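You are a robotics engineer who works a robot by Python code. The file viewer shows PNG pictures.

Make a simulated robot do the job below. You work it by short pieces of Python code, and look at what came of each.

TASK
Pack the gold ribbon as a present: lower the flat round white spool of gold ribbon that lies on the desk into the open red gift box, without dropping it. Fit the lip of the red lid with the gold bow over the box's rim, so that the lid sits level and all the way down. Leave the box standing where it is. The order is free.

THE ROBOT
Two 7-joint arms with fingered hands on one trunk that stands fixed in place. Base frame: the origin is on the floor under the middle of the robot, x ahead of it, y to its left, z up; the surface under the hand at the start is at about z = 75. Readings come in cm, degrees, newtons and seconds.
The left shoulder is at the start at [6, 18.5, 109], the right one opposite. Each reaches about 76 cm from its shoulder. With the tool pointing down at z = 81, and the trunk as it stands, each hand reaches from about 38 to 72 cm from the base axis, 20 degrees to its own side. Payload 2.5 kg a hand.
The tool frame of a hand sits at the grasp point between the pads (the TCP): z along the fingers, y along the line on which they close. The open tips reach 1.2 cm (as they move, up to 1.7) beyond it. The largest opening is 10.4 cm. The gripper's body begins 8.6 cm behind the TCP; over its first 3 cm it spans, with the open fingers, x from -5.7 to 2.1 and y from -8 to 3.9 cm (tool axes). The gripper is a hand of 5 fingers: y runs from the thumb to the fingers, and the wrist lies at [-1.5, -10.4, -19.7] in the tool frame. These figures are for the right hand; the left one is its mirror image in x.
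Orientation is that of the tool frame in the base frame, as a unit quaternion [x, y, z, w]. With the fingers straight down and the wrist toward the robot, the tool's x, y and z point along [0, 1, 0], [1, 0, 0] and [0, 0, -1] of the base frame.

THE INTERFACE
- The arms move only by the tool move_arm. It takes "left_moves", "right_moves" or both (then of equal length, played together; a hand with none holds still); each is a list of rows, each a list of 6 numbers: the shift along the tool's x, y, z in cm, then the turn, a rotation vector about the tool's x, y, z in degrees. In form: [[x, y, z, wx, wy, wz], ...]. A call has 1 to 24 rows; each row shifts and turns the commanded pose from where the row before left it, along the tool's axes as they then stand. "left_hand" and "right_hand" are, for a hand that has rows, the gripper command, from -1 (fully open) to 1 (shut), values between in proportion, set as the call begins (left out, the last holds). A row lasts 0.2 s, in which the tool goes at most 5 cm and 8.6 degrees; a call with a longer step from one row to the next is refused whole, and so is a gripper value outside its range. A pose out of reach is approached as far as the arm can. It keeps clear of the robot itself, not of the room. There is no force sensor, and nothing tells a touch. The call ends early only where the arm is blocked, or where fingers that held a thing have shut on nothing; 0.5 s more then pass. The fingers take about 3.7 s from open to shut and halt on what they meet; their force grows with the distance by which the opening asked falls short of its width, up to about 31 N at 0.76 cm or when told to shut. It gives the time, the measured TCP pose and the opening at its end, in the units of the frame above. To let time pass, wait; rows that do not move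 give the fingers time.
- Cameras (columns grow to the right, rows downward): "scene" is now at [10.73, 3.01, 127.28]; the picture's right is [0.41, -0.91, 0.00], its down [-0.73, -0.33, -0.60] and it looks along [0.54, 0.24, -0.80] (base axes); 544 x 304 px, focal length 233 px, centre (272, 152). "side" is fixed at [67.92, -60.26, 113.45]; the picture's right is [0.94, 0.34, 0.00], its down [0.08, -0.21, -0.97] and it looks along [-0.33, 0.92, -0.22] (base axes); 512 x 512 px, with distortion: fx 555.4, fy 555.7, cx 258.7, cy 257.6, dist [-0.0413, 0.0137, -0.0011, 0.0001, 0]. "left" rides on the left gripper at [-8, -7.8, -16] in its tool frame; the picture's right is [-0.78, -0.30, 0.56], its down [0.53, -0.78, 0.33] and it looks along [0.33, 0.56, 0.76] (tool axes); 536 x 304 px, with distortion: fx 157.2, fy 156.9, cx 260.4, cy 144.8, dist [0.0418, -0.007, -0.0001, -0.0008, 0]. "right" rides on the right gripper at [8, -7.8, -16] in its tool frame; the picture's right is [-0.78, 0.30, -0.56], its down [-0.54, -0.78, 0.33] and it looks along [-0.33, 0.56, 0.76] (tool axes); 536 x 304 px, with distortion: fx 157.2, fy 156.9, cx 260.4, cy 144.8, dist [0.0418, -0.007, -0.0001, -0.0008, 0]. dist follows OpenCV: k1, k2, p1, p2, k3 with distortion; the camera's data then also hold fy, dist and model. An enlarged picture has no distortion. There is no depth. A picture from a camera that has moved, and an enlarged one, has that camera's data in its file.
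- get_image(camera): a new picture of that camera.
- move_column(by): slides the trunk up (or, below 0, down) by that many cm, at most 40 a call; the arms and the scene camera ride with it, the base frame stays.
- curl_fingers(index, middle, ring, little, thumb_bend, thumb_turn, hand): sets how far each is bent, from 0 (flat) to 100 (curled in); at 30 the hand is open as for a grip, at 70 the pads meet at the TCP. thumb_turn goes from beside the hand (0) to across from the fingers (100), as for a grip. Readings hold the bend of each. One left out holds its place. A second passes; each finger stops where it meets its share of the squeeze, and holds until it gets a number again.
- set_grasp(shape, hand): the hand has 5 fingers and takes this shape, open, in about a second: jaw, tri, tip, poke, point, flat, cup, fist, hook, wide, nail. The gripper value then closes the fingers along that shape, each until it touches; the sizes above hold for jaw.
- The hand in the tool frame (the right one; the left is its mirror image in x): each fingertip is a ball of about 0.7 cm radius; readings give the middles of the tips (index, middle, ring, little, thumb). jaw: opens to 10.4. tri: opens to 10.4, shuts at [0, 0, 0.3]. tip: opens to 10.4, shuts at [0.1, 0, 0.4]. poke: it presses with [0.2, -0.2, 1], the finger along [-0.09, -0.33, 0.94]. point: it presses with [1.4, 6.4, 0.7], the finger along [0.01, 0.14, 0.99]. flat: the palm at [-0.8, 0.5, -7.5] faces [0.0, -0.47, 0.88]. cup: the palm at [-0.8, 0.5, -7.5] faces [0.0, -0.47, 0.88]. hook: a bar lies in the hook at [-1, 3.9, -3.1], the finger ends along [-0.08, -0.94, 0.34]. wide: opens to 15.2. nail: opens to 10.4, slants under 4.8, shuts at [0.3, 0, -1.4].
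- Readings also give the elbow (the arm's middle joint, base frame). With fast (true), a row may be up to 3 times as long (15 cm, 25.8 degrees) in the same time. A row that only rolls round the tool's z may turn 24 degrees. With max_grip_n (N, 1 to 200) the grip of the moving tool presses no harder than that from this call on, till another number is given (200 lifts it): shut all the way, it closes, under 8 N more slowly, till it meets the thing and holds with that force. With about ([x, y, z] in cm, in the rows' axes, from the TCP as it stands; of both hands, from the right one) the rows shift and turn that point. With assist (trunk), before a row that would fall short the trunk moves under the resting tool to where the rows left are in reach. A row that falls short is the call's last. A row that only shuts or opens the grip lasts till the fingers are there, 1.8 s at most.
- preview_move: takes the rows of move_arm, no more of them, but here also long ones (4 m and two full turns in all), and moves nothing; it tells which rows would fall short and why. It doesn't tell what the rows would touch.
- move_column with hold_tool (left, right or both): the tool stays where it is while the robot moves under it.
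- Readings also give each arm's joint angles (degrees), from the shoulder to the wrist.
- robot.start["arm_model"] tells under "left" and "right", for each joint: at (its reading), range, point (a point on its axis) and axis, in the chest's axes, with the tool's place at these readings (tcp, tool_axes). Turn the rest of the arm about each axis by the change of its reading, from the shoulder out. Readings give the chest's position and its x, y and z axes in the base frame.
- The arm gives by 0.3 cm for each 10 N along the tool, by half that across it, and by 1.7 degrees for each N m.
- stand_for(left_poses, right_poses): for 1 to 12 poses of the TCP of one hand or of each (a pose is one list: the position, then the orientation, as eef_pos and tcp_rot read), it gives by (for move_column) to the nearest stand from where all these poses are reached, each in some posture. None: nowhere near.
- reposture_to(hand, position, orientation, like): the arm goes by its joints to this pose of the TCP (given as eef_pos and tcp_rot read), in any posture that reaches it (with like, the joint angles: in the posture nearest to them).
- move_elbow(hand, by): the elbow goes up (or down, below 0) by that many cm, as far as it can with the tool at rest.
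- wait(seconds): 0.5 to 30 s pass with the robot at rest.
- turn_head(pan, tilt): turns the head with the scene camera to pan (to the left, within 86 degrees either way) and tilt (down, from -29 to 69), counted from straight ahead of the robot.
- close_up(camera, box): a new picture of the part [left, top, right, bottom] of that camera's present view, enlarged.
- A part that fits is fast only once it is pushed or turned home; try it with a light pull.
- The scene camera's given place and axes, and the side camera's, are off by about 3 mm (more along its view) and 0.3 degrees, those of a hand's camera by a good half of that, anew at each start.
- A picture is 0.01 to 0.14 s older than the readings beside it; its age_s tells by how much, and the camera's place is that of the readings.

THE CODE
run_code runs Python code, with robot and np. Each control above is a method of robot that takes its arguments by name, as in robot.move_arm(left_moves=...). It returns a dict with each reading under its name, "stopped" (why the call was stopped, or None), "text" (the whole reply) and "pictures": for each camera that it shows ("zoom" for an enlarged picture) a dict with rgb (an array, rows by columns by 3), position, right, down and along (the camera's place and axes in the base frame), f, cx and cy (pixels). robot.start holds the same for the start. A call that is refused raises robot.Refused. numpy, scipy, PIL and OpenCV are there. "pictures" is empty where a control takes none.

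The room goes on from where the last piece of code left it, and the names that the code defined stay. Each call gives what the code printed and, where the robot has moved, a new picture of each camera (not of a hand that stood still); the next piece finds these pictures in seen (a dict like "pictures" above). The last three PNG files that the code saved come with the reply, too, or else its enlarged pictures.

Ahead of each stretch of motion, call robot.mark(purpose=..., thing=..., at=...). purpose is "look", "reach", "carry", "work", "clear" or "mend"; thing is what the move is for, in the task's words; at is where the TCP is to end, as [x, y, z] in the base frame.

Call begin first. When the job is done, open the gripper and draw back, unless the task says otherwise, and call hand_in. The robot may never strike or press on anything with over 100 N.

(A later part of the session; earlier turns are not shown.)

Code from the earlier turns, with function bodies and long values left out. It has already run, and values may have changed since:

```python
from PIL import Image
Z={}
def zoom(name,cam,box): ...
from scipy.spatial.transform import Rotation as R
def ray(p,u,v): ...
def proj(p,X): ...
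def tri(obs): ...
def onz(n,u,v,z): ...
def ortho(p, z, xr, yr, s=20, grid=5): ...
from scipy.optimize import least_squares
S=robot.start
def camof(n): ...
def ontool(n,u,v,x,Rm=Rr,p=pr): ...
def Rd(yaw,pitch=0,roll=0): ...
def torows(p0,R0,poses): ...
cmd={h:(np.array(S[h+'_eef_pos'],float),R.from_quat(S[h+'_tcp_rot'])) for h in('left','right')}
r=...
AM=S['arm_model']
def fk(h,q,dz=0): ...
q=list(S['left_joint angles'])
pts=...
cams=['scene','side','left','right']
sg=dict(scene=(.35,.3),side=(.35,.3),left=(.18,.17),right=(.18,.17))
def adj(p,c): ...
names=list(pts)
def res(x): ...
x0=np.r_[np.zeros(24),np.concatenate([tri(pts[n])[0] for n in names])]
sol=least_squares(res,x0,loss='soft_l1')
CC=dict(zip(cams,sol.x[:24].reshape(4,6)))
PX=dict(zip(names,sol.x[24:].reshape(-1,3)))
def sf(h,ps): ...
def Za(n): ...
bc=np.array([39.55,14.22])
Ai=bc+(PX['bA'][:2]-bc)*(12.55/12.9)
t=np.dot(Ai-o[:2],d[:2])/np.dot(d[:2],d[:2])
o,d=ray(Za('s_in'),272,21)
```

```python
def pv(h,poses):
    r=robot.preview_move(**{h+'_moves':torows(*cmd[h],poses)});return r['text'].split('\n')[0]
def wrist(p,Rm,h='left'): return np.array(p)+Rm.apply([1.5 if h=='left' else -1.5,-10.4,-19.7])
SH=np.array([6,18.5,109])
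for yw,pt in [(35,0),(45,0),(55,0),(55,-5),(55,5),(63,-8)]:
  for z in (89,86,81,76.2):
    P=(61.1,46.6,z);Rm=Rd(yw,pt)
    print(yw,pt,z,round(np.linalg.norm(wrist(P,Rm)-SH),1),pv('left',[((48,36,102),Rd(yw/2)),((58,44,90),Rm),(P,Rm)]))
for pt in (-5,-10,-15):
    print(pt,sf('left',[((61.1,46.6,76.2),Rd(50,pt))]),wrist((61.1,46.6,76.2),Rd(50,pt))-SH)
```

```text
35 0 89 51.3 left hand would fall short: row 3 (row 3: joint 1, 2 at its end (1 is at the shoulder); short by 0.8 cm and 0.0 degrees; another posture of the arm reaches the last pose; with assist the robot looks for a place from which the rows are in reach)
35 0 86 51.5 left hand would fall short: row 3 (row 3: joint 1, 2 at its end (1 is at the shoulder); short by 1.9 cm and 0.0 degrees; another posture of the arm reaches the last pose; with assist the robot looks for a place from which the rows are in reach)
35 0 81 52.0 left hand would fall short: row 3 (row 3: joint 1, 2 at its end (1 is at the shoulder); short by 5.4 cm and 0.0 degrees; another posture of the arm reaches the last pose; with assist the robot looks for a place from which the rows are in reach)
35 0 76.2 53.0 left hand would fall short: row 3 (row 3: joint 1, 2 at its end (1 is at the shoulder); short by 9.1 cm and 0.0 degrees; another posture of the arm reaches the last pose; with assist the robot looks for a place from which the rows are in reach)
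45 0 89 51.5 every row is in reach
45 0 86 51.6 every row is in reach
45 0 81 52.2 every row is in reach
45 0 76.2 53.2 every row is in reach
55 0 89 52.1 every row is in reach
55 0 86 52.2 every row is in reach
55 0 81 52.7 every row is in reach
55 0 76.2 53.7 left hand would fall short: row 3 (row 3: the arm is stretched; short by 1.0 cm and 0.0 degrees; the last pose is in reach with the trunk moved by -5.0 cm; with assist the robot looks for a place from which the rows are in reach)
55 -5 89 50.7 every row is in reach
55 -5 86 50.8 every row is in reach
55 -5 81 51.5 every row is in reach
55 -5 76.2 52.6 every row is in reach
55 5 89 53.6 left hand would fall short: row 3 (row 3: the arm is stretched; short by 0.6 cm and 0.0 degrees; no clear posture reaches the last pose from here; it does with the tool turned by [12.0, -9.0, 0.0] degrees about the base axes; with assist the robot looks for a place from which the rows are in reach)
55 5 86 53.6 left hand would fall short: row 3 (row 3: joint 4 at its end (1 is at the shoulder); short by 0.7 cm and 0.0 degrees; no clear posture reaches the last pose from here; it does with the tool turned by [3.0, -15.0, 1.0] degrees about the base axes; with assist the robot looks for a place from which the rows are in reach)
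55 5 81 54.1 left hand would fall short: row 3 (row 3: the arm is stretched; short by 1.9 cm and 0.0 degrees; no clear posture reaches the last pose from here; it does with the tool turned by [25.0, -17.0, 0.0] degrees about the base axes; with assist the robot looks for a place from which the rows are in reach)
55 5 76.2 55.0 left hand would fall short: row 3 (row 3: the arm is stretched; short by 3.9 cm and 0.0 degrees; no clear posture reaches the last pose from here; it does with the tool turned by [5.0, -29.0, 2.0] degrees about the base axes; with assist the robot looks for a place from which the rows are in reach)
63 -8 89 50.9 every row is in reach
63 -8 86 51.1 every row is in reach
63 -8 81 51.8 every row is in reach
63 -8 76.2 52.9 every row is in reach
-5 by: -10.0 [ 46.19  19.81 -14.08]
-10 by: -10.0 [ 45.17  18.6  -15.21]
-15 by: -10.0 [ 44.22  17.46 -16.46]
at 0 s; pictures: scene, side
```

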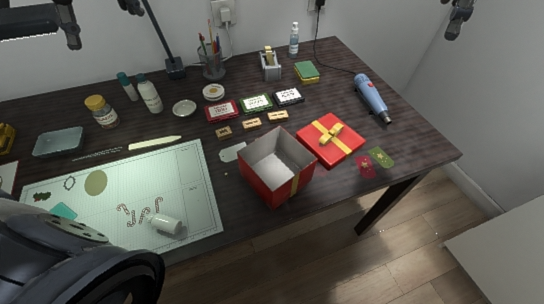

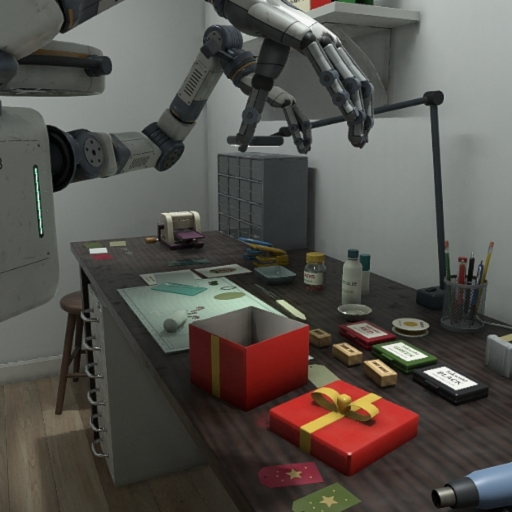

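```python
from scipy.interpolate import CubicSpline, PchipInterpolator
from scipy.spatial.transform import Slerp
def path(h,wps,n=None,v=3.0,w=6.5,start=None,ease=True):
    p0,R0=start or cmd[h]
    P=np.array([p0]+[np.array(p,float) for p,_ in wps]);Rs=R.concatenate([R0]+[r for _,r in wps])
    seg=np.array([max(np.linalg.norm(P[i+1]-P[i])/v,np.degrees((Rs[i].inv()*Rs[i+1]).magnitude())/w,1e-3) for i in range(len(P)-1)])
    t=np.r_[0,np.cumsum(seg)]
    if n is None: n=int(min(24,max(1,np.ceil(t[-1]*1.3))))
    u=np.arange(1,n+1)/n
    if ease and n>2:
        k=np.arange(n)+.5;sp=np.minimum(1,np.minimum(k+.5,n-k+.2)/max(1.5,n*.22));u=np.cumsum(sp)/sp.sum()
    s=np.minimum(u*t[-1],t[-1])
    pp=PchipInterpolator(t,P)(s);rr=Slerp(t,Rs)(s)
    return [(pp[i],rr[i]) for i in range(n)]
last=S
def show(r,hs=('left','right')):
    global last;last=r
    print('stopped',r['stopped'],'t',r['clock'],'chest',r['chest position'])
    for h in hs:
        Rm=R.from_quat(r[h+'_tcp_rot'])
        print(h,r[h+'_eef_pos'],'err',np.array(r[h+'_eef_pos'])-cmd[h][0],(Rm*cmd[h][1].inv()).as_rotvec(degrees=True),'w',r[h+'_width'],'\n  q',r[h+'_joint angles'],'elbow',r[h+'_elbow'],'\n  tips',r[h+'_fingertips'],r[h+'_bend'])
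def go(left=None,right=None,**kw):
    a={}
    for h,ps in(('left',left),('right',right)):
        if ps: a[h+'_moves']=torows(*cmd[h],ps)
    r=robot.move_arm(**a,**kw)
    for h,ps in(('left',left),('right',right)):
        if ps: cmd[h]=(np.array(ps[-1][0],float),ps[-1][1])
    show(r,[h for h,ps in(('left',left),('right',right)) if ps]);return r
p1=path('left',[((45,33,105),Rd(35))],v=2.5)
print(len(p1),pv('left',p1))
print(pv('left',p1+path('left',[((58,43,88),Rd(50)),((61.1,46.6,82),Rd(50))],start=p1[-1])))
print(pv('left',p1+path('left',[((45,20,85),Rd(18)),((39.5,14,77),Rd(18))],start=p1[-1])))
```

```text
8 every row is in reach
every row is in reach
every row is in reach
at 0 s; pictures: scene, side
```

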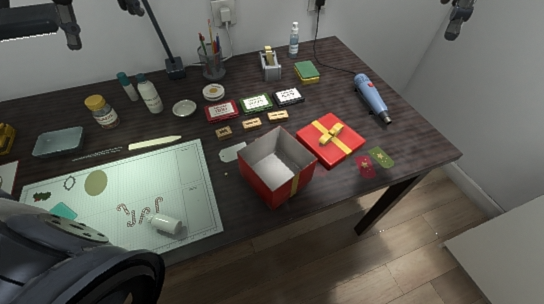

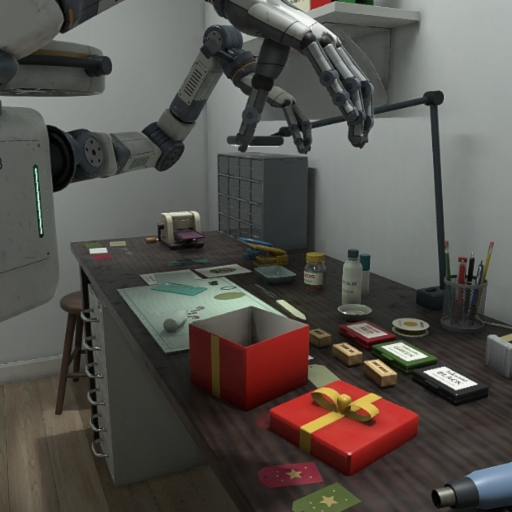

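```python
robot.mark(purpose='reach',thing='spool of gold ribbon',at=[61.1,46.6,76.4])
go(left=p1)
r=robot.move_column(by=-10)
for h in cmd: cmd[h]=(cmd[h][0]+[0,0,-10],cmd[h][1])
show(r)
show(robot.set_grasp(shape='tri',hand='left'),['left'])
```

```text
stopped None t 2.1 chest [-0.0, 0.02, 108.99]
left [44.96, 32.9, 104.93] err [-0.04 -0.1  -0.07] [0.06 0.36 0.23] w 10.36 
  q [-18.4, 124.0, 32.5, 106.3, 89.2, -76.5, 70.7] elbow [12.45, 40.26, 123.93] 
  tips [[-0.59, 5.84, 0.26], [1.05, 5.91, 0.39], [2.82, 6.03, -0.05], [4.34, 5.65, -1.93], [0.0, -5.89, 0.2]] [30.0, 30.0, 30.0, 30.0, 30.0, 97.0]
stopped None t 3.9 chest [-0.02, -0.1, 99.07]
left [45.06, 33.03, 95.08] err [0.06 0.03 0.08] [0.   0.26 0.08] w 10.36 
  q [-18.7, 123.4, 33.4, 106.4, 88.7, -77.1, 70.6] elbow [12.82, 40.44, 113.48] 
  tips [[-0.59, 5.84, 0.26], [1.05, 5.91, 0.39], [2.82, 6.03, -0.05], [4.34, 5.65, -1.93], [0.0, -5.89, 0.2]] [30.0, 30.0, 30.0, 30.0, 30.0, 97.0]
right [52.81, -5.67, 103.03] err [-0.05  0.05  0.03] [0. 0. 0.] w 10.41 
  q [112.7, 20.0, -72.6, 73.5, -106.5, 97.6, -129.7] elbow [29.57, -26.18, 109.61] 
  tips [[0.57, 5.76, 0.3], [-1.09, 5.9, 0.36], [-2.79, 5.88, -0.05], [-4.31, 5.74, -1.91], [0.03, -5.84, 0.25]] [30.0, 30.0, 30.0, 30.0, 30.0, 97.0]
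stopped None t 4.8 chest [-0.02, -0.1, 99.07]
left [44.98, 32.96, 95.08] err [-0.02 -0.04  0.08] [0.   0.26 0.08] w 10.22 
  q [-18.8, 123.4, 33.3, 106.4, 88.7, -77.1, 70.6] elbow [12.5, 40.75, 113.42] 
  tips [[-0.81, 5.81, 0.23], [0.95, 5.91, 0.44], [2.67, -0.69, -5.2], [3.65, -0.9, -5.63], [0.0, -5.89, 0.2]] [31.0, 30.0, 93.0, 93.0, 30.0, 97.0]
at 5 s; pictures: scene, right, left, side
```

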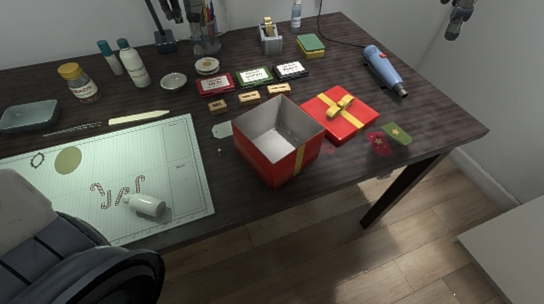

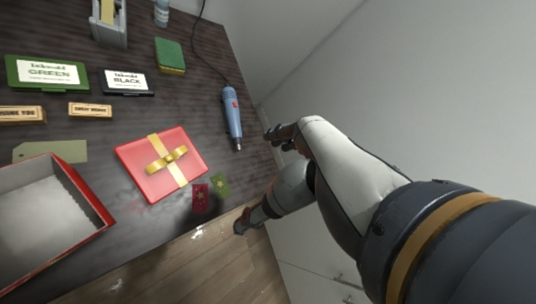

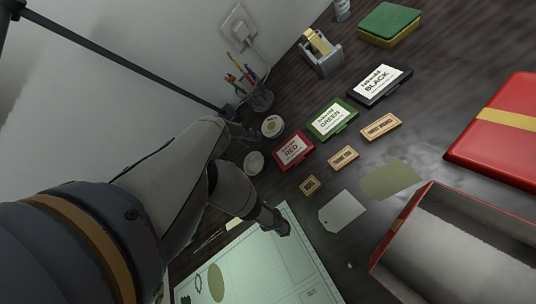

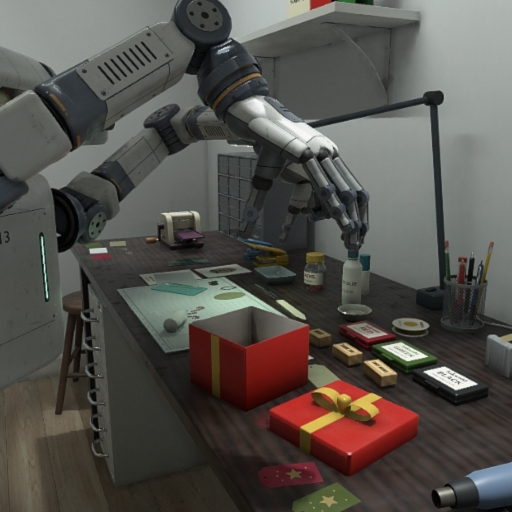

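```python
for yw in (45,55):
    p2=path('left',[((57,41.5,87),Rd(yw)),((61.1,46.6,78),Rd(yw)),((61.1,46.6,76.3),Rd(yw))])
    print(pv('left',p2))
def ik(h,p,Rm,q0,dz,elb=None,we=0.02):
    lo,hi=np.array(AM[h]['range']).T
    def f(q):
        t,M,P=fk(h,q,dz)
        r=list(t-p)+list((R.from_matrix(M)*Rm.inv()).as_rotvec(degrees=True)*.5)+list((q-q0)*0.001)
        if elb is not None: r+=list((P[3]-elb)*we)
        return r
    s=least_squares(f,np.clip(q0,lo+.01,hi-.01),bounds=(lo,hi))
    return s.x,np.linalg.norm(s.fun[:6]),fk(h,s.x,dz)[2][3]
qc=np.array(last['left_joint angles'])
print(fk('left',qc,-10))
q=qc
for p,Rm in p2:
    q,e,el=ik('left',p,Rm,q,-10);print(p,q,round(e,2),el)
```

```text
left hand would fall short: row 11, 12 (row 11: joint 1, 2 at its end (1 is at the shoulder); short by 1.8 cm and 0.0 degrees; another posture of the arm reaches the last pose; with assist the robot looks for a place from which the rows are in reach)
left hand would fall short: row 10, 11, 12 (row 10: joint 1, 2 at its end (1 is at the shoulder); short by 0.9 cm and 0.0 degrees; another posture of the arm reaches the last pose; with assist the robot looks for a place from which the rows are in reach)
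(array([44.94, 33.  , 94.98]), array([[-0.58,  0.82, -0.01],
       [ 0.82,  0.58,  0.  ],
       [ 0.  , -0.  , -1.  ]]), array([[  6.  ,  12.62,  99.  ],
       [  6.  ,  18.5 ,  99.  ],
       [  7.44,  25.26, 103.23],
       [ 12.67,  40.43, 113.4 ],
       [ 20.62,  37.5 , 114.58],
       [ 35.66,  28.2 , 114.77],
       [ 38.33,  30.11, 110.37]]))
[45.87 33.51 94.72] [-20.61 124.25  33.24 104.32  88.2  -75.82  70.89] 0.0 [ 13.23  40.2  113.49]
[47.56 34.52 94.08] [-24.49 126.36  33.26  99.72  88.   -73.88  71.32] 0.0 [ 14.52  39.59 113.68]
[49.83 35.95 92.99] [-30.07 129.22  33.38  93.08  88.03 -71.35  71.95] 0.0 [ 16.43  38.72 113.68]
[51.91 37.35 91.72] [-35.66 131.93  33.6   86.32  88.42 -69.13  72.54] 0.0 [ 18.35  37.84 113.36]
[53.79 38.72 90.3 ] [-41.27 134.52  33.91  79.4   89.16 -67.21  73.  ] 0.0 [ 20.26  36.96 112.73]
[55.45 40.07 88.77] [-46.91 136.99  34.33  72.28  90.22 -65.62  73.27] 0.0 [ 22.11  36.09 111.81]
[56.89 41.39 87.14] [-52.59 139.37  34.88  64.89  91.58 -64.36  73.27] 0.0 [ 23.86  35.21 110.6 ]
[58.24 42.88 85.32] [-58.31 140.63  35.96  57.51  93.08 -61.63  69.93] 0.0 [ 25.25  34.71 108.98]
[59.57 44.53 83.2 ] [-65.17 142.21  37.73  48.36  95.4  -58.75  65.15] 0.0 [ 26.71  34.07 106.84]
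[60.6  45.91 80.87] [-66.   147.    22.15  44.65 111.   -49.47  62.04] 0.68 [ 27.81  32.57 106.69]
[61.08 46.57 78.54] [-66.   147.    17.12  48.05 112.47 -43.86  64.91] 1.73 [ 27.76  32.71 106.6 ]
[61.1  46.6  76.99] [-66.   147.    14.92  50.75 111.76 -40.92  67.81] 2.2 [ 27.73  32.77 106.56]
[61.1 46.6 76.3] [-66.   147.    14.04  51.94 111.27 -39.67  69.19] 2.43 [ 27.72  32.79 106.55]
at 5 s; pictures: scene, side
```

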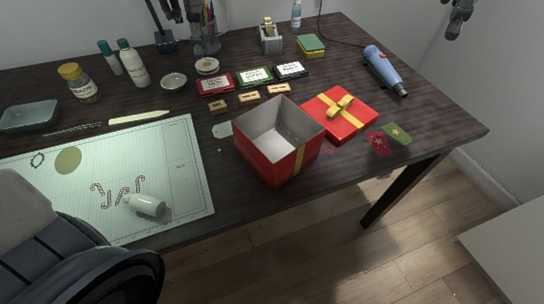

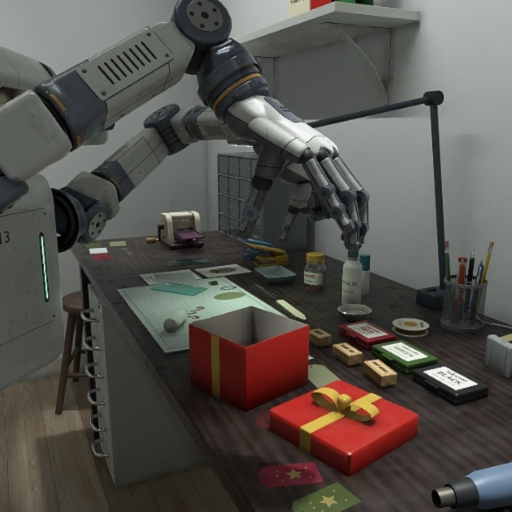

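```python
for dz in (-16,-20,-24,-28):
    for yw,pt in [(35,0),(45,0),(50,-2),(50,-4),(55,-6)]:
        q,e,el=ik('left',np.array([61.1,46.6,76.3]),Rd(yw,pt),np.array([-62,142,35,48,95,-58,65.]),dz)
        print(dz,yw,pt,q,round(e,2),el)
    for yw in (18,108):
      for z in (76.5,90):
        q,e,el=ik('left',np.array([39.5,14,z]),Rd(yw),np.array([-50,135,35,110,90,-70,65.]),dz)
        print('   box',dz,yw,z,q,round(e,2),el)
```

```text
-16 35 0 [-66.   145.79  17.06  38.3  134.11 -41.77  26.16] 0.0 [ 27.48  33.19 100.47]
-16 45 0 [-66.   147.    18.96  39.54 123.43 -45.53  43.14] 0.29 [ 27.78  32.65 100.63]
-16 50 -2 [-66.   147.    21.69  41.66 113.94 -47.16  54.13] 0.18 [ 27.81  32.58 100.68]
-16 50 -4 [-66.   144.9   26.83  44.6  104.24 -47.57  59.2 ] 0.0 [ 27.38  33.28 100.57]
-16 55 -6 [-66.   146.5   25.65  45.77 100.06 -49.47  68.31] 0.0 [ 27.74  32.68 100.71]
   box -16 18 76.5 [-45.03 139.82  50.17 134.61  71.44 -71.98 111.03] 0.0 [ 22.2   34.74 107.37]
   box -16 18 90 [-23.82 140.27  55.08 122.01 100.   -76.72  87.92] 0.0 [ 15.86  34.49 112.49]
   box -16 108 76.5 [ -66.    147.     70.08  104.62  104.54 -110.76  172.  ] 4.58 [ 27.9   31.62 102.01]
   box -16 108 90 [ -45.24  147.     67.56  102.29  117.75 -115.    166.26] 6.23 [ 23.33  31.65 109.11]
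-20 35 0 [-66.   141.97  36.79  34.78 115.4  -52.1   27.28] 0.0 [26.75 34.19 96.49]
-20 45 0 [-66.   146.22  29.79  32.97 116.86 -54.32  39.12] 0.0 [27.71 32.68 96.77]
-20 50 -2 [-66.   144.77  36.09  36.97 103.92 -56.4   50.3 ] 0.0 [27.43 33.11 96.77]
-20 50 -4 [-64.66 142.78  37.82  42.17  97.24 -55.48  55.31] 0.0 [26.78 33.85 97.09]
-20 55 -6 [-64.17 144.45  35.2   43.65  94.49 -56.71  63.86] 0.0 [27.09 33.25 97.4 ]
   box -20 18 76.5 [-36.76 139.73  50.96 132.54  81.22 -71.61 104.47] 0.0 [ 19.94  34.76 105.56]
   box -20 18 90 [-20.81 141.34  57.29 115.53 105.46 -80.56  81.61] 0.0 [ 14.87  34.05 109.31]
   box -20 108 76.5 [ -64.01  147.     73.86  103.56  106.72 -115.    172.  ] 4.38 [27.54 31.59 98.88]
   box -20 108 90 [ -38.01  147.     64.55  100.61  120.76 -115.    161.82] 7.52 [ 21.23  31.69 107.09]
-24 35 0 [-66.   143.75  45.01  27.03 111.64 -59.66  22.61] 0.0 [27.23 33.32 92.91]
-24 45 0 [-66.   147.    39.66  25.87 110.95 -61.86  34.58] 0.08 [27.95 32.13 93.09]
-24 50 -2 [-65.21 146.29  42.03  30.31 102.37 -62.55  44.6 ] 0.0 [27.69 32.36 93.38]
-24 50 -4 [-62.47 144.6   39.67  36.96  99.46 -60.19  49.63] 0.0 [26.88 33.09 94.15]
-24 55 -6 [-61.8  145.99  36.93  38.94  96.76 -61.04  58.05] 0.0 [27.07 32.6  94.49]
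   box -24 18 76.5 [-30.13 139.75  52.33 129.01  90.11 -72.79  97.37] 0.0 [ 17.91  34.73 103.1 ]
   box -24 18 90 [-18.72 143.14  59.37 107.95 109.65 -84.79  75.66] 0.0 [ 14.23  33.31 106.11]
   box -24 108 76.5 [ -56.17  147.     71.77  104.22  112.11 -115.    171.85] 4.92 [26.02 31.61 97.66]
   box -24 108 90 [ -31.57  147.     61.8    98.73  122.88 -115.    157.3 ] 9.08 [ 19.16  31.72 104.62]
-28 35 0 [-66.   147.    52.94  17.73 107.46 -66.21  17.34] 0.38 [27.97 31.86 89.46]
-28 45 0 [-66.   147.    57.26  21.31  95.93 -69.07  31.69] 0.64 [27.96 31.79 89.6 ]
-28 50 -2 [-66.   147.    58.51  23.96  89.94 -69.88  39.76] 0.39 [27.96 31.77 89.64]
-28 50 -4 [-63.96 147.    50.95  26.9   94.29 -67.25  42.21] 0.0 [27.66 31.9  90.18]
-28 55 -6 [-63.68 147.    51.39  30.16  88.54 -68.67  50.82] 0.0 [27.61 31.89 90.3 ]
   box -28 18 76.5 [-25.26 140.04  54.27 124.15  97.59 -75.44  90.41] 0.0 [ 16.33  34.59 100.16]
   box -28 18 90 [-17.34 145.73  61.2   99.24 112.77 -89.23  69.84] 0.0 [ 13.86  32.25 102.95]
   box -28 108 76.5 [ -48.12  147.     68.72  102.86  116.38 -115.    167.86] 5.82 [24.1  31.64 96.25]
   box -28 108 90 [ -25.97  147.     59.44   96.66  124.14 -115.    152.82] 10.86 [ 17.24  31.76 101.76]
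at 5 s; pictures: none, as the robot has not moved
```

```python
def fkv(h,Q,dz):
    m=AM[h];n=len(Q);Rm=np.tile(np.eye(3),(n,1,1));t=np.zeros((n,3));P=[]
    for i in range(7):
        a=np.array(m['axis'][i]);a=a/np.linalg.norm(a);p=np.array(m['point'][i])
        P.append(Rm@p+t)
        Ri=R.from_rotvec(np.radians(Q[:,i]-m['at'][i])[:,None]*a).as_matrix()
        t=t+np.einsum('nij,nj->ni',Rm,p-Ri@p);Rm=Rm@Ri
    o=np.array([0,0,109+dz])
    return Rm@np.array(m['tcp'])+t+o,Rm@np.array(m['tool_axes']).T,np.stack(P,1)+o
lu=np.array([-.68,.733,0]);lv=np.array([.733,.68,0]);lc=np.array([29.2,44.0,111.35])+lu*15+lv*4.2
def dlamp(X):
    d=X-lc;c=np.stack([np.abs(d@lu)-15,np.abs(d@lv)-4.2,np.abs(d[...,2])-1.1],-1)
    return np.linalg.norm(np.maximum(c,0),axis=-1)
def evalq(q0,q1,dz,n=25):
    Q=q0+np.linspace(0,1,n)[:,None]*(q1-q0);T,M,P=fkv('left',Q,dz)
    s=np.linspace(0,1,8)[None,:,None]
    fa=P[:,3:4]*(1-s)+P[:,5:6]*s
    hp=np.array([[1.5,-7,-15],[1.5,-3,-11],[2,2,-7],[-8,-7.8,-16],[0,4,-2],[0,-4,-2.]])
    H=T[:,None]+np.einsum('nij,kj->nki',M,hp)
    tips=T[:,None]+np.einsum('nij,kj->nki',M,np.array([[0,6,1.],[0,-6,1]]))
    L=T[-1]-T[0];u=np.clip((T-T[0])@L/(L@L+1e-9),0,1);dev=np.linalg.norm(T-T[0]-u[:,None]*L,axis=1).max()
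    return dict(lamp=min(dlamp(fa).min()-5,dlamp(H).min()-4.5),low=tips[...,2].min(),dev=dev,sink=min(T[0,2],T[-1,2])-T[:,2].min(),ymax=tips[...,1].max(),elz=P[:,3,2].min()),T,P
rng=np.random.default_rng(0)
lo,hi=np.array(AM['left']['range']).T
N=400000
Q=np.stack([rng.uniform(0,170,N),rng.uniform(0,88,N),rng.uniform(-147,60,N),rng.uniform(25,140,N),np.zeros(N),np.zeros(N),np.zeros(N)],1)
_,_,P=fkv('left',Q,-10);W=P[:,5]
ok=(W[:,0]>28)&(W[:,0]<52)&(W[:,1]>15)&(W[:,1]<38)&(W[:,2]>102)&(W[:,2]<118)&(P[:,3,2]>88)
Q=Q[ok];W=W[ok];print(len(Q))
# coarse screen on forearm only
best=np.full(len(Q),99.)
for a in np.linspace(0,1,13):
    _,_,P=fkv('left',qc+a*(Q-qc),-10)
    s=np.linspace(0,1,8)[None,:,None]
    best=np.minimum(best,dlamp(P[:,3:4]*(1-s)+P[:,5:6]*s).min(1)-5)
print(np.percentile(best,[50,90,99,100]))
for xmin in (28,34,38,42,46):
    idx=np.where(W[:,0]>xmin)[0];idx=idx[np.argsort(-best[idx])[:4]]
    for i in idx: print(xmin,Q[i,:4],W[i],round(best[i],1))
```

```text
14430
[-2.1   1.64  3.49  4.66]
28 [  1.8   86.07  18.16 129.  ] [ 28.08  31.16 106.15] 4.7
28 [  6.47  86.94  15.39 127.58] [ 28.19  31.55 107.18] 4.5
28 [ 18.76  84.65  -6.23 133.47] [ 28.03  28.79 102.89] 4.5
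28 [  3.2   85.8    8.52 130.47] [ 28.64  30.37 102.82] 4.5
34 [ 43.03  59.29 -24.4  121.63] [ 34.12  26.14 102.48] 1.7
34 [ 53.08  56.07 -35.9  123.21] [ 34.19  22.34 102.98] 1.6
34 [ 56.71  59.4  -39.71 122.67] [ 34.25  22.99 103.41] 1.6
34 [ 51.97  58.54 -33.06 121.77] [ 34.38  24.14 103.56] 1.6
38 [ 60.17  40.94 -45.1  113.37] [ 38.23  16.37 102.2 ] 0.4
38 [ 67.43  44.49 -53.27 112.92] [ 38.32  16.33 102.86] 0.2
38 [ 60.32  39.76 -43.5  110.71] [ 39.18  16.78 102.64] 0.1
38 [ 64.89  43.98 -48.36 111.79] [ 38.72  17.38 103.38] 0.0
42 [ 132.01   28.91 -140.46   97.35] [ 43.58  15.29 103.73] -0.8
42 [ 134.75   32.91 -144.72   98.32] [ 43.38  18.63 103.84] -0.8
42 [ 135.35   35.99 -145.12  101.65] [ 42.33  19.55 103.23] -0.8
42 [ 139.91   25.94 -145.07   98.22] [ 42.73  15.14 106.95] -0.9
46 [ 126.65   31.93 -139.5    89.15] [ 46.41  18.64 102.55] -1.2
46 [ 126.01   31.72 -138.1    86.99] [ 47.    18.65 103.15] -1.3
46 [ 132.65   31.97 -144.2    88.02] [ 46.35  20.49 105.38] -1.4
46 [ 125.34   30.16 -138.97   85.97] [ 47.35  18.22 102.6 ] -1.4
at 5 s; pictures: none, as the robot has not moved
```

```python
SP=np.array([61.1,46.6,76.4])
for dz in (-18,-20):
  off=np.array([0,0,-10-dz])
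  for yw,pt,ro in [(45,-2,0),(50,-2,0),(50,-2,-4),(50,-2.5,-4),(55,-2.5,-4),(55,-2.5,-6)]:
    Rm=Rd(yw,pt,ro)
    q,e,el=ik('left',SP,Rm,np.array([-55,136,35,48,95,-58,65.]),dz)
    fw=np.array([np.cos(.5),np.sin(.5),0])
    out=[]
    for ex in (0,.5,1.0):
        pp=path('left',[(SP+off+[-2.6,-3.2,5.5],Rm),(SP+off+[0,0,2],Rm),(SP+off+fw*ex,Rm)])
        out.append(pv('left',pp)[:22])
    print(dz,yw,pt,ro,wrist(SP,Rm),q,round(e,2),out)
```

```text
-18 45 -2 0 [52.2  39.83 95.73] [-66.   142.59  34.4   40.87 105.25 -51.    47.31] 0.0 ['every row is in reach', 'every row is in reach', 'left hand would fall s']
-18 50 -2 0 [52.83 39.08 95.73] [-66.   145.98  28.5   38.77 109.65 -52.01  51.82] 0.0 ['every row is in reach', 'every row is in reach', 'left hand would fall s']
-18 50 -2 -4 [51.78 39.96 95.57] [-66.   140.23  38.5   43.4   99.7  -51.92  55.46] 0.0 ['every row is in reach', 'every row is in reach', 'every row is in reach']
-18 50 -2.5 -4 [51.67 39.83 95.48] [-65.68 139.84  38.62  44.53  98.29 -51.63  56.65] 0.0 ['every row is in reach', 'every row is in reach', 'every row is in reach']
-18 55 -2.5 -4 [52.3  39.04 95.48] [-66.   142.34  36.08  42.81  99.19 -53.62  61.84] 0.0 ['every row is in reach', 'every row is in reach', 'every row is in reach']
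-18 55 -2.5 -6 [51.75 39.43 95.36] [-65.25 140.33  37.41  45.31  97.28 -52.43  63.59] 0.0 ['every row is in reach', 'every row is in reach', 'every row is in reach']
-20 45 -2 0 [52.2  39.83 95.73] [-65.87 141.79  40.98  39.07 100.86 -55.27  45.52] 0.0 ['every row is in reach', 'every row is in reach', 'every row is in reach']
-20 50 -2 0 [52.83 39.08 95.73] [-66.   144.74  36.43  36.85 103.69 -56.61  50.2 ] 0.0 ['every row is in reach', 'every row is in reach', 'left hand would fall s']
-20 50 -2 -4 [51.78 39.96 95.57] [-64.58 140.64  39.91  41.77 100.02 -54.57  53.23] 0.0 ['every row is in reach', 'every row is in reach', 'every row is in reach']
-20 50 -2.5 -4 [51.67 39.83 95.48] [-64.06 140.38  39.36  42.98  99.23 -54.04  54.35] 0.0 ['every row is in reach', 'every row is in reach', 'every row is in reach']
-20 55 -2.5 -4 [52.3  39.04 95.48] [-64.8  142.49  38.32  41.18  98.76 -56.45  59.56] 0.0 ['every row is in reach', 'every row is in reach', 'every row is in reach']
-20 55 -2.5 -6 [51.75 39.43 95.36] [-63.61 140.83  38.12  43.82  98.25 -54.77  61.25] 0.0 ['every row is in reach', 'every row is in reach', 'every row is in reach']
at 5 s; pictures: scene, side
```

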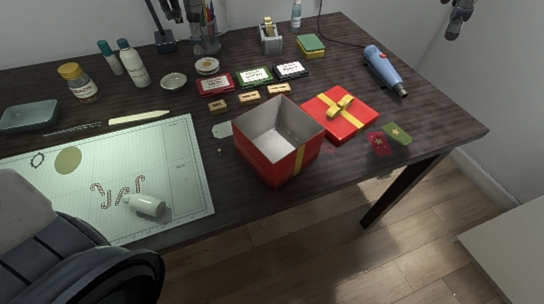

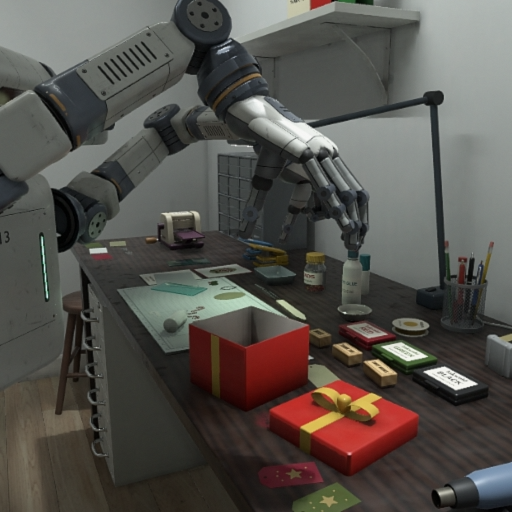

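```python
def zq(name,cam,box):
    r=robot.close_up(camera=cam,box=[int(b) for b in box]);Z[name]=r['pictures']['zoom'];return Z[name]
def zat(name,cam,X,half,save=True,scale=1):
    p=robot.get_image(camera=cam)['pictures'][cam];u,v=proj(p,X)[0];H,W=p['rgb'].shape[:2]
    hw=half*W/H
    p=zq(name,cam,[max(0,u-hw),max(0,v-half),min(W,u+hw),min(H,v+half)])
    if save:
        im=Image.fromarray(p['rgb']);im.resize((im.width*scale,im.height*scale),Image.LANCZOS).save(name+'.png')
    return p
zat('l_sp2','left',SP,26,False);zat('r_lid2','right',[56.2,4.9,78],45,False);zq('r_box2','right',[0,140,130,304]);zat('s_box3','scene',[39.5,14.2,82],50,False);zat('s_lid3','scene',[56.2,4.9,78],36,False);zq('l_box2','left',[360,60,536,304])
robot.mark(purpose='reach',thing='spool of gold ribbon',at=[61.1,46.6,76.4])
r=robot.move_column(by=-9)
for h in cmd: cmd[h]=(cmd[h][0]+[0,0,-9],cmd[h][1])
show(r)
RG=Rd(50,-1.5,-3)
p2=path('left',[((55.5,41.5,83.5),Rd(46,-1,-2)),(SP+[-0.9,-1.1,3.5],RG)],v=2.5)
t=pv('left',p2+[(SP+[0,0,1.5],RG),(SP,RG)]);print(len(p2),t)
if t.startswith('every'):
    go(left=p2,left_hand=1-2*9.0/10.4)
    zat('d_h','side',SP+[0,0,3],55);zat('l_h','left',SP+[0,0,1],60,scale=2);zat('s_h','scene',SP+[0,0,2],30,scale=2)
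```

```text
stopped None t 6.4 chest [-0.02, 0.04, 89.95]
left [44.92, 33.05, 86.13] err [-0.08  0.05  0.13] [0.   0.26 0.08] w 10.22 
  q [-18.6, 123.4, 33.3, 106.4, 88.8, -77.1, 70.5] elbow [12.78, 40.49, 104.51] 
  tips [[-0.81, 5.81, 0.23], [0.95, 5.91, 0.44], [2.48, -0.69, -5.52], [3.58, -0.79, -6.06], [0.0, -6.03, 0.21]] [31.0, 30.0, 95.0, 96.0, 30.0, 97.0]
right [52.9, -5.71, 94.04] err [0.04 0.01 0.04] [0. 0. 0.] w 10.41 
  q [112.6, 20.0, -72.6, 73.5, -106.6, 97.7, -129.7] elbow [29.87, -26.05, 100.79] 
  tips [[0.57, 5.76, 0.3], [-1.09, 5.9, 0.36], [-2.79, 5.88, -0.05], [-4.31, 5.74, -1.91], [0.03, -5.84, 0.25]] [30.0, 30.0, 30.0, 30.0, 30.0, 97.0]
11 every row is in reach
stopped None t 9.0 chest [-0.02, 0.04, 89.95]
left [60.28, 45.54, 79.93] err [0.08 0.04 0.03] [-0.18 -0.05  0.01] w 8.87 
  q [-59.7, 140.5, 39.4, 45.6, 99.0, -58.8, 54.3] elbow [25.59, 34.63, 99.38] 
  tips [[-0.78, 5.25, 0.45], [0.96, 5.15, 0.32], [2.48, -0.69, -5.52], [3.58, -0.79, -6.06], [0.03, -5.32, 0.4]] [35.0, 35.0, 95.0, 96.0, 37.0, 98.0]
at 9 s; pictures: scene, right, left, side, d_h.png, l_h.png, s_h.png
```

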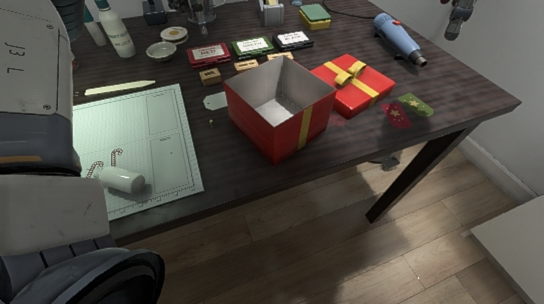

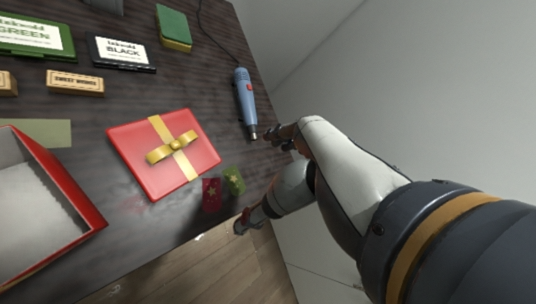

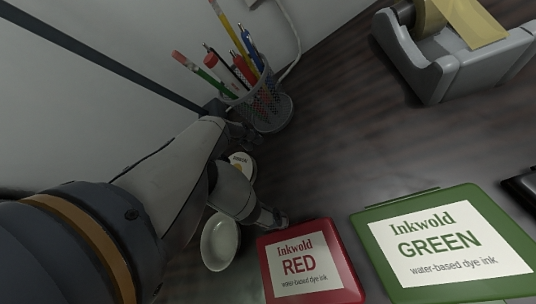

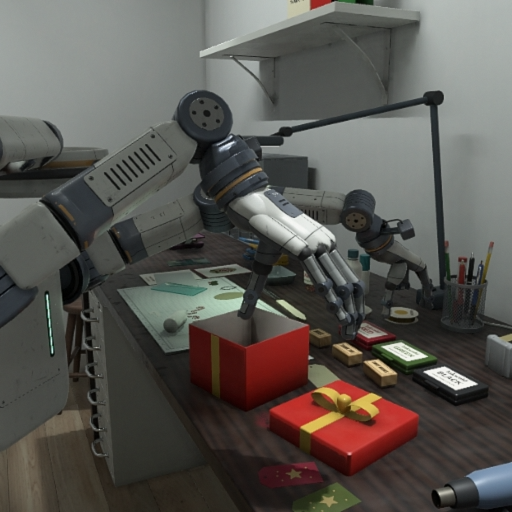

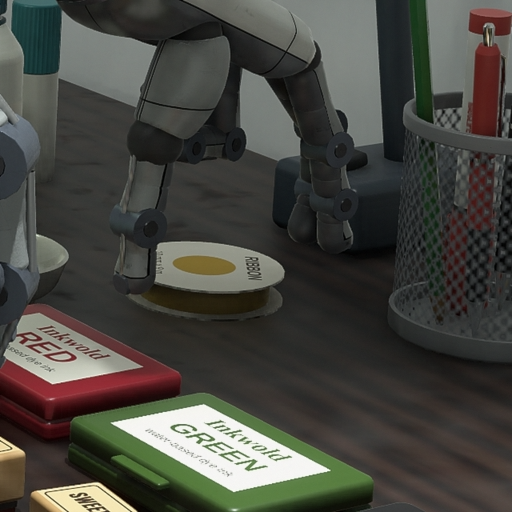

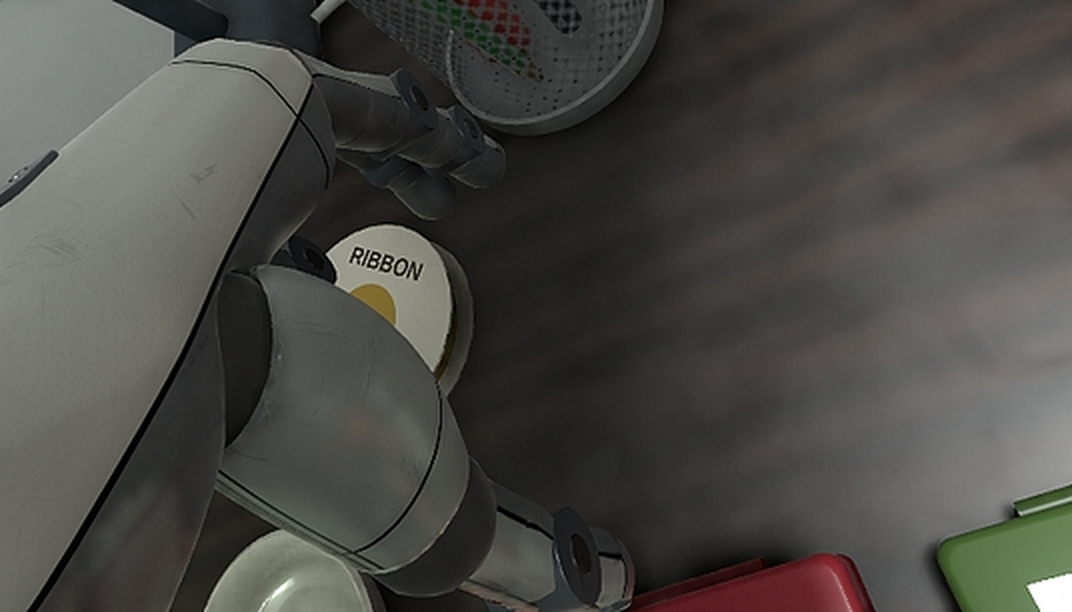

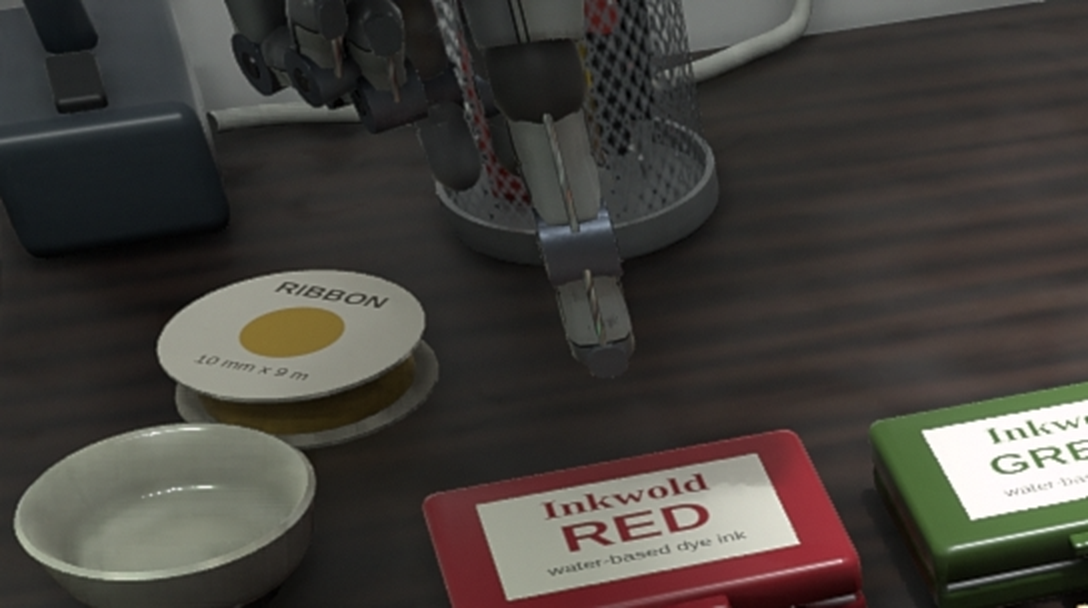

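```python
def tria(obs):
    A=np.zeros((3,3));b=np.zeros(3);rs=[]
    for n,u,v in obs:
        p=Za(n) if camof(n) in('scene','side') else Z[n]
        o,d=ray(p,u,v);M=np.eye(3)-np.outer(d,d);A+=M;b+=M@o;rs.append((o,M))
    X=np.linalg.solve(A,b)
    return X,np.array([np.linalg.norm(M@(X-o)) for o,M in rs])
def onza(n,u,v,z):
    o,d=ray(Za(n) if camof(n) in('scene','side') else Z[n],u,v);return o+d*(z-o[2])/d[2]
print('spool now',tria([('d_h',204,265),('s_h',145.7,165.7)]),onza('d_h',204,265,76.49),onza('s_h',145.7,165.7,76.49))
print('thumb',tria([('d_h',133,278),('s_h',301.5,173)]),np.array(last['left_eef_pos'])+R.from_quat(last['left_tcp_rot']).apply(last['left_fingertips']))
zq('d_now','side',[330,270,480,400])
Image.fromarray(np.hstack([Z['d_spool']['rgb'],Z['d_now']['rgb']])).save('cmp.png')
zq('s_area2','scene',[90,0,250,90])
a=ortho(Za('s_area'),76.49,(40,78),(34,74));b=ortho(Za('s_area2'),76.49,(40,78),(34,74))
Image.fromarray(np.hstack([np.array(a),np.array(b)])).save('o2.png')
Image.fromarray(Z['l_sp2']['rgb']).save('l_sp2.png')
```

```text
spool now (array([58.62, 53.27, 76.5 ]), array([0., 0.])) [58.62 53.32 76.49] [58.63 53.28 76.49]
thumb (array([56.82, 41.29, 79.47]), array([0.06, 0.06])) [[64.27 49.05 79.65]
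 [62.87 50.1  79.68]
 [57.62 46.7  85.29]
 [56.69 47.34 85.76]
 [56.86 41.48 79.4 ]]
at 9 s; pictures: cmp.png, o2.png, l_sp2.png
```

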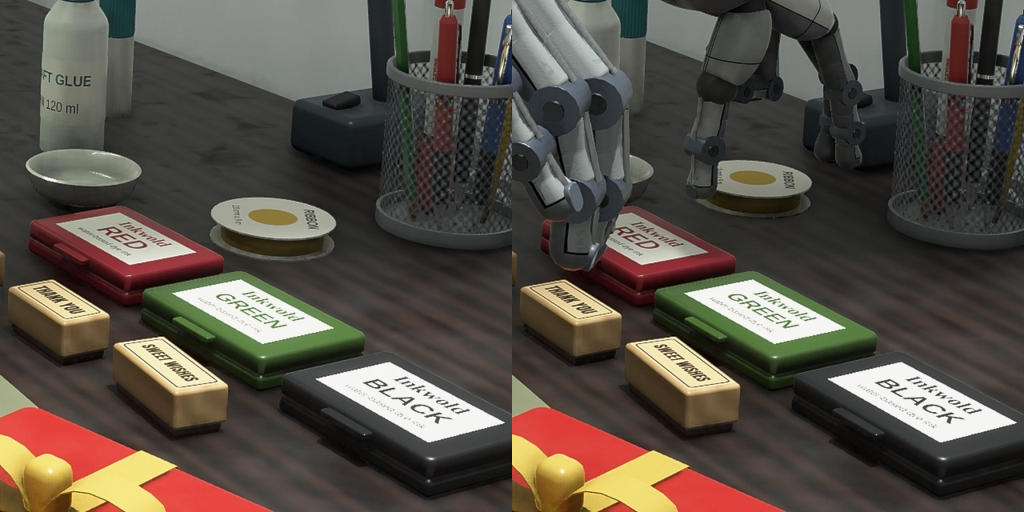

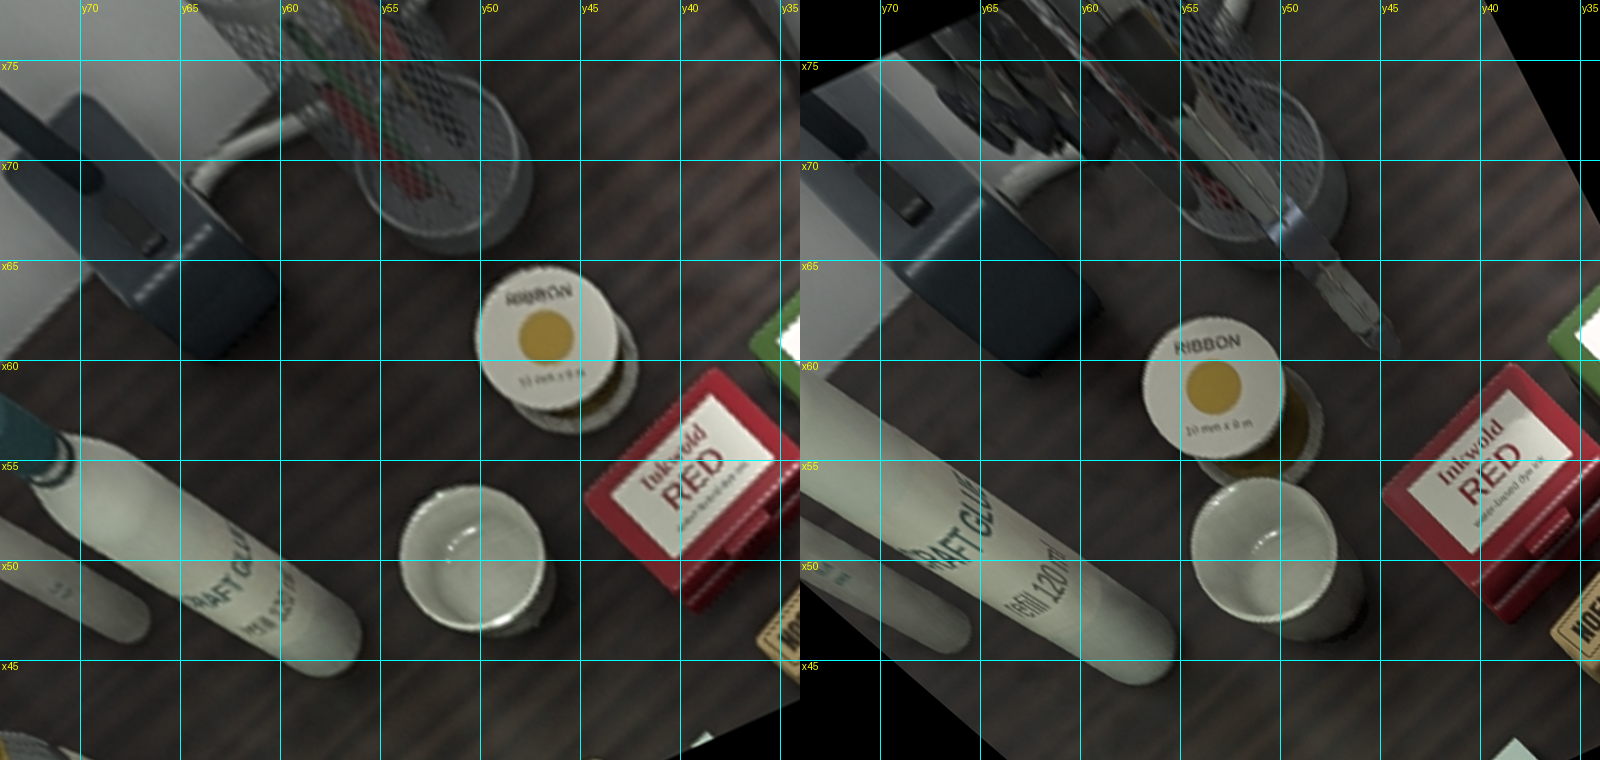

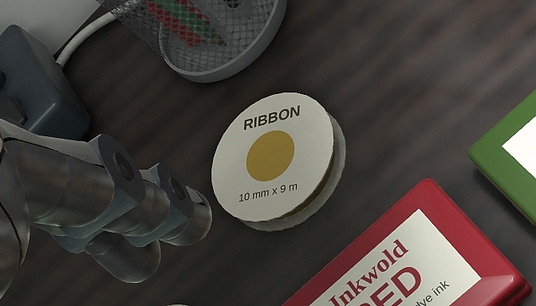

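```python
SP=np.array([58.62,53.28,76.4])
print('dish',tria([('d_spool',84,168),('s_spool',139,208),('l_spool',286,226)]))
for yw,pt,ro in [(50,-1.5,-3),(52,-2,-4),(52,-2.5,-5),(55,-2.5,-6),(55,-3,-6)]:
    Rm=Rd(yw,pt,ro)
    q,e,el=ik('left',SP,Rm,np.array(last['left_joint angles']),-19)
    fw=np.array([np.cos(.58),np.sin(.58),0]);out=[]
    for ex in (0,.4,.8):
        pp=path('left',[(SP+[0,0,2.6],Rm),(SP+fw*ex,Rm)],v=1.5)
        out.append(pv('left',pp)[:22])
    print(yw,pt,ro,q,round(e,2),el,out,'\n',SP+Rm.apply([[-.78,4.2,.6],[.96,4.2,.6],[0,-4.2,.6],[0,-5.3,.4]]))
```

```text
dish (array([49.47, 49.57, 77.22]), array([0.1 , 0.02, 0.11]))
50 -1.5 -3 [-66.   140.49  22.71  30.71 124.81 -48.89  35.49] 0.0 [26.23 35.08 96.99] ['every row is in reach', 'every row is in reach', 'left hand would fall s'] 
 [[61.95 55.99 75.95]
 [60.62 57.11 75.86]
 [55.96 50.06 75.69]
 [55.24 49.22 75.86]]
52 -2 -4 [-66.   138.05  30.55  33.33 113.95 -49.94  41.47] 0.0 [25.67 35.79 96.87] ['every row is in reach', 'every row is in reach', 'every row is in reach'] 
 [[61.86 56.1  76.  ]
 [60.5  57.17 75.88]
 [56.08 49.96 75.66]
 [55.39 49.1  75.82]]
52 -2.5 -5 [-66.   135.43  36.68  36.03 106.54 -50.17  44.1 ] 0.0 [24.99 36.59 96.7 ] ['every row is in reach', 'every row is in reach', 'every row is in reach'] 
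 [[61.87 56.09 76.05]
 [60.51 57.17 75.9 ]
 [56.09 49.96 75.62]
 [55.4  49.1  75.77]]
55 -2.5 -6 [-66.   135.33  37.45  36.74 104.02 -50.98  48.76] 0.0 [24.97 36.61 96.71] ['every row is in reach', 'every row is in reach', 'every row is in reach'] 
 [[61.73 56.25 76.07]
 [60.31 57.25 75.89]
 [56.28 49.83 75.62]
 [55.63 48.93 75.77]]
55 -3 -6 [-66.   134.4   39.53  38.15 100.69 -51.13  50.24] 0.0 [24.72 36.89 96.65] ['every row is in reach', 'every row is in reach', 'every row is in reach'] 
 [[61.73 56.26 76.11]
 [60.32 57.26 75.92]
 [56.28 49.83 75.58]
 [55.63 48.94 75.73]]
at 9 s; pictures: scene, side
```

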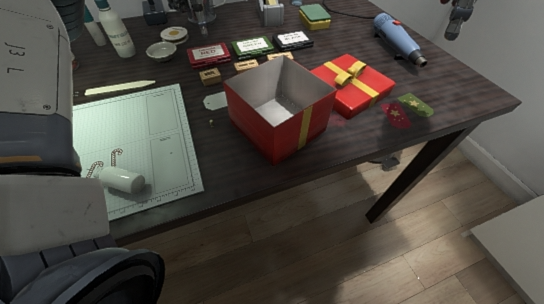

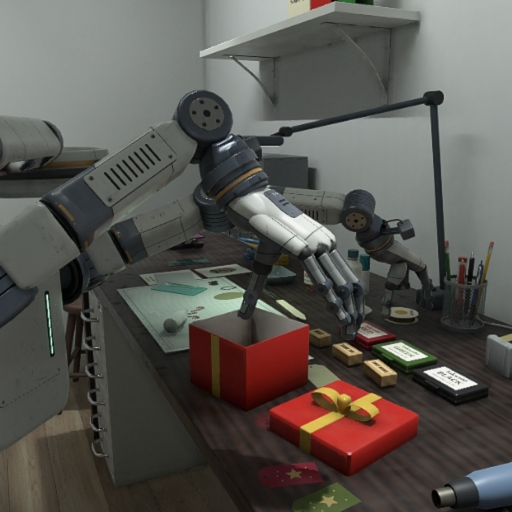

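```python
RG=Rd(52,-2,-4);SP=np.array([58.62,53.28,76.52])
robot.mark(purpose='reach',thing='spool of gold ribbon',at=list(map(float,SP)))
pp=path('left',[(SP+[0.25,-1.0,2.9],RG),(SP+[0,0,1.8],RG),(SP,RG)],v=1.6)
print(len(pp),pv('left',pp))
go(left=pp)
zat('d_h','side',SP+[0,0,2],45);zat('l_h','left',SP,60,scale=2);zat('s_h','scene',SP+[0,0,1],24,scale=2)
```

```text
9 every row is in reach
stopped None t 11.6 chest [-0.02, 0.04, 89.95]
left [58.42, 53.25, 76.56] err [-0.2  -0.03  0.04] [-0.23  0.04 -0.26] w 8.87 
  q [-67.4, 135.1, 42.0, 34.7, 102.7, -52.9, 43.1] elbow [24.99, 36.8, 96.26] 
  tips [[-0.78, 5.25, 0.45], [0.96, 5.15, 0.32], [2.48, -0.69, -5.52], [3.58, -0.79, -6.06], [0.03, -5.32, 0.4]] [35.0, 35.0, 95.0, 96.0, 37.0, 98.0]
at 12 s; pictures: scene, left, side, d_h.png, l_h.png, s_h.png
```

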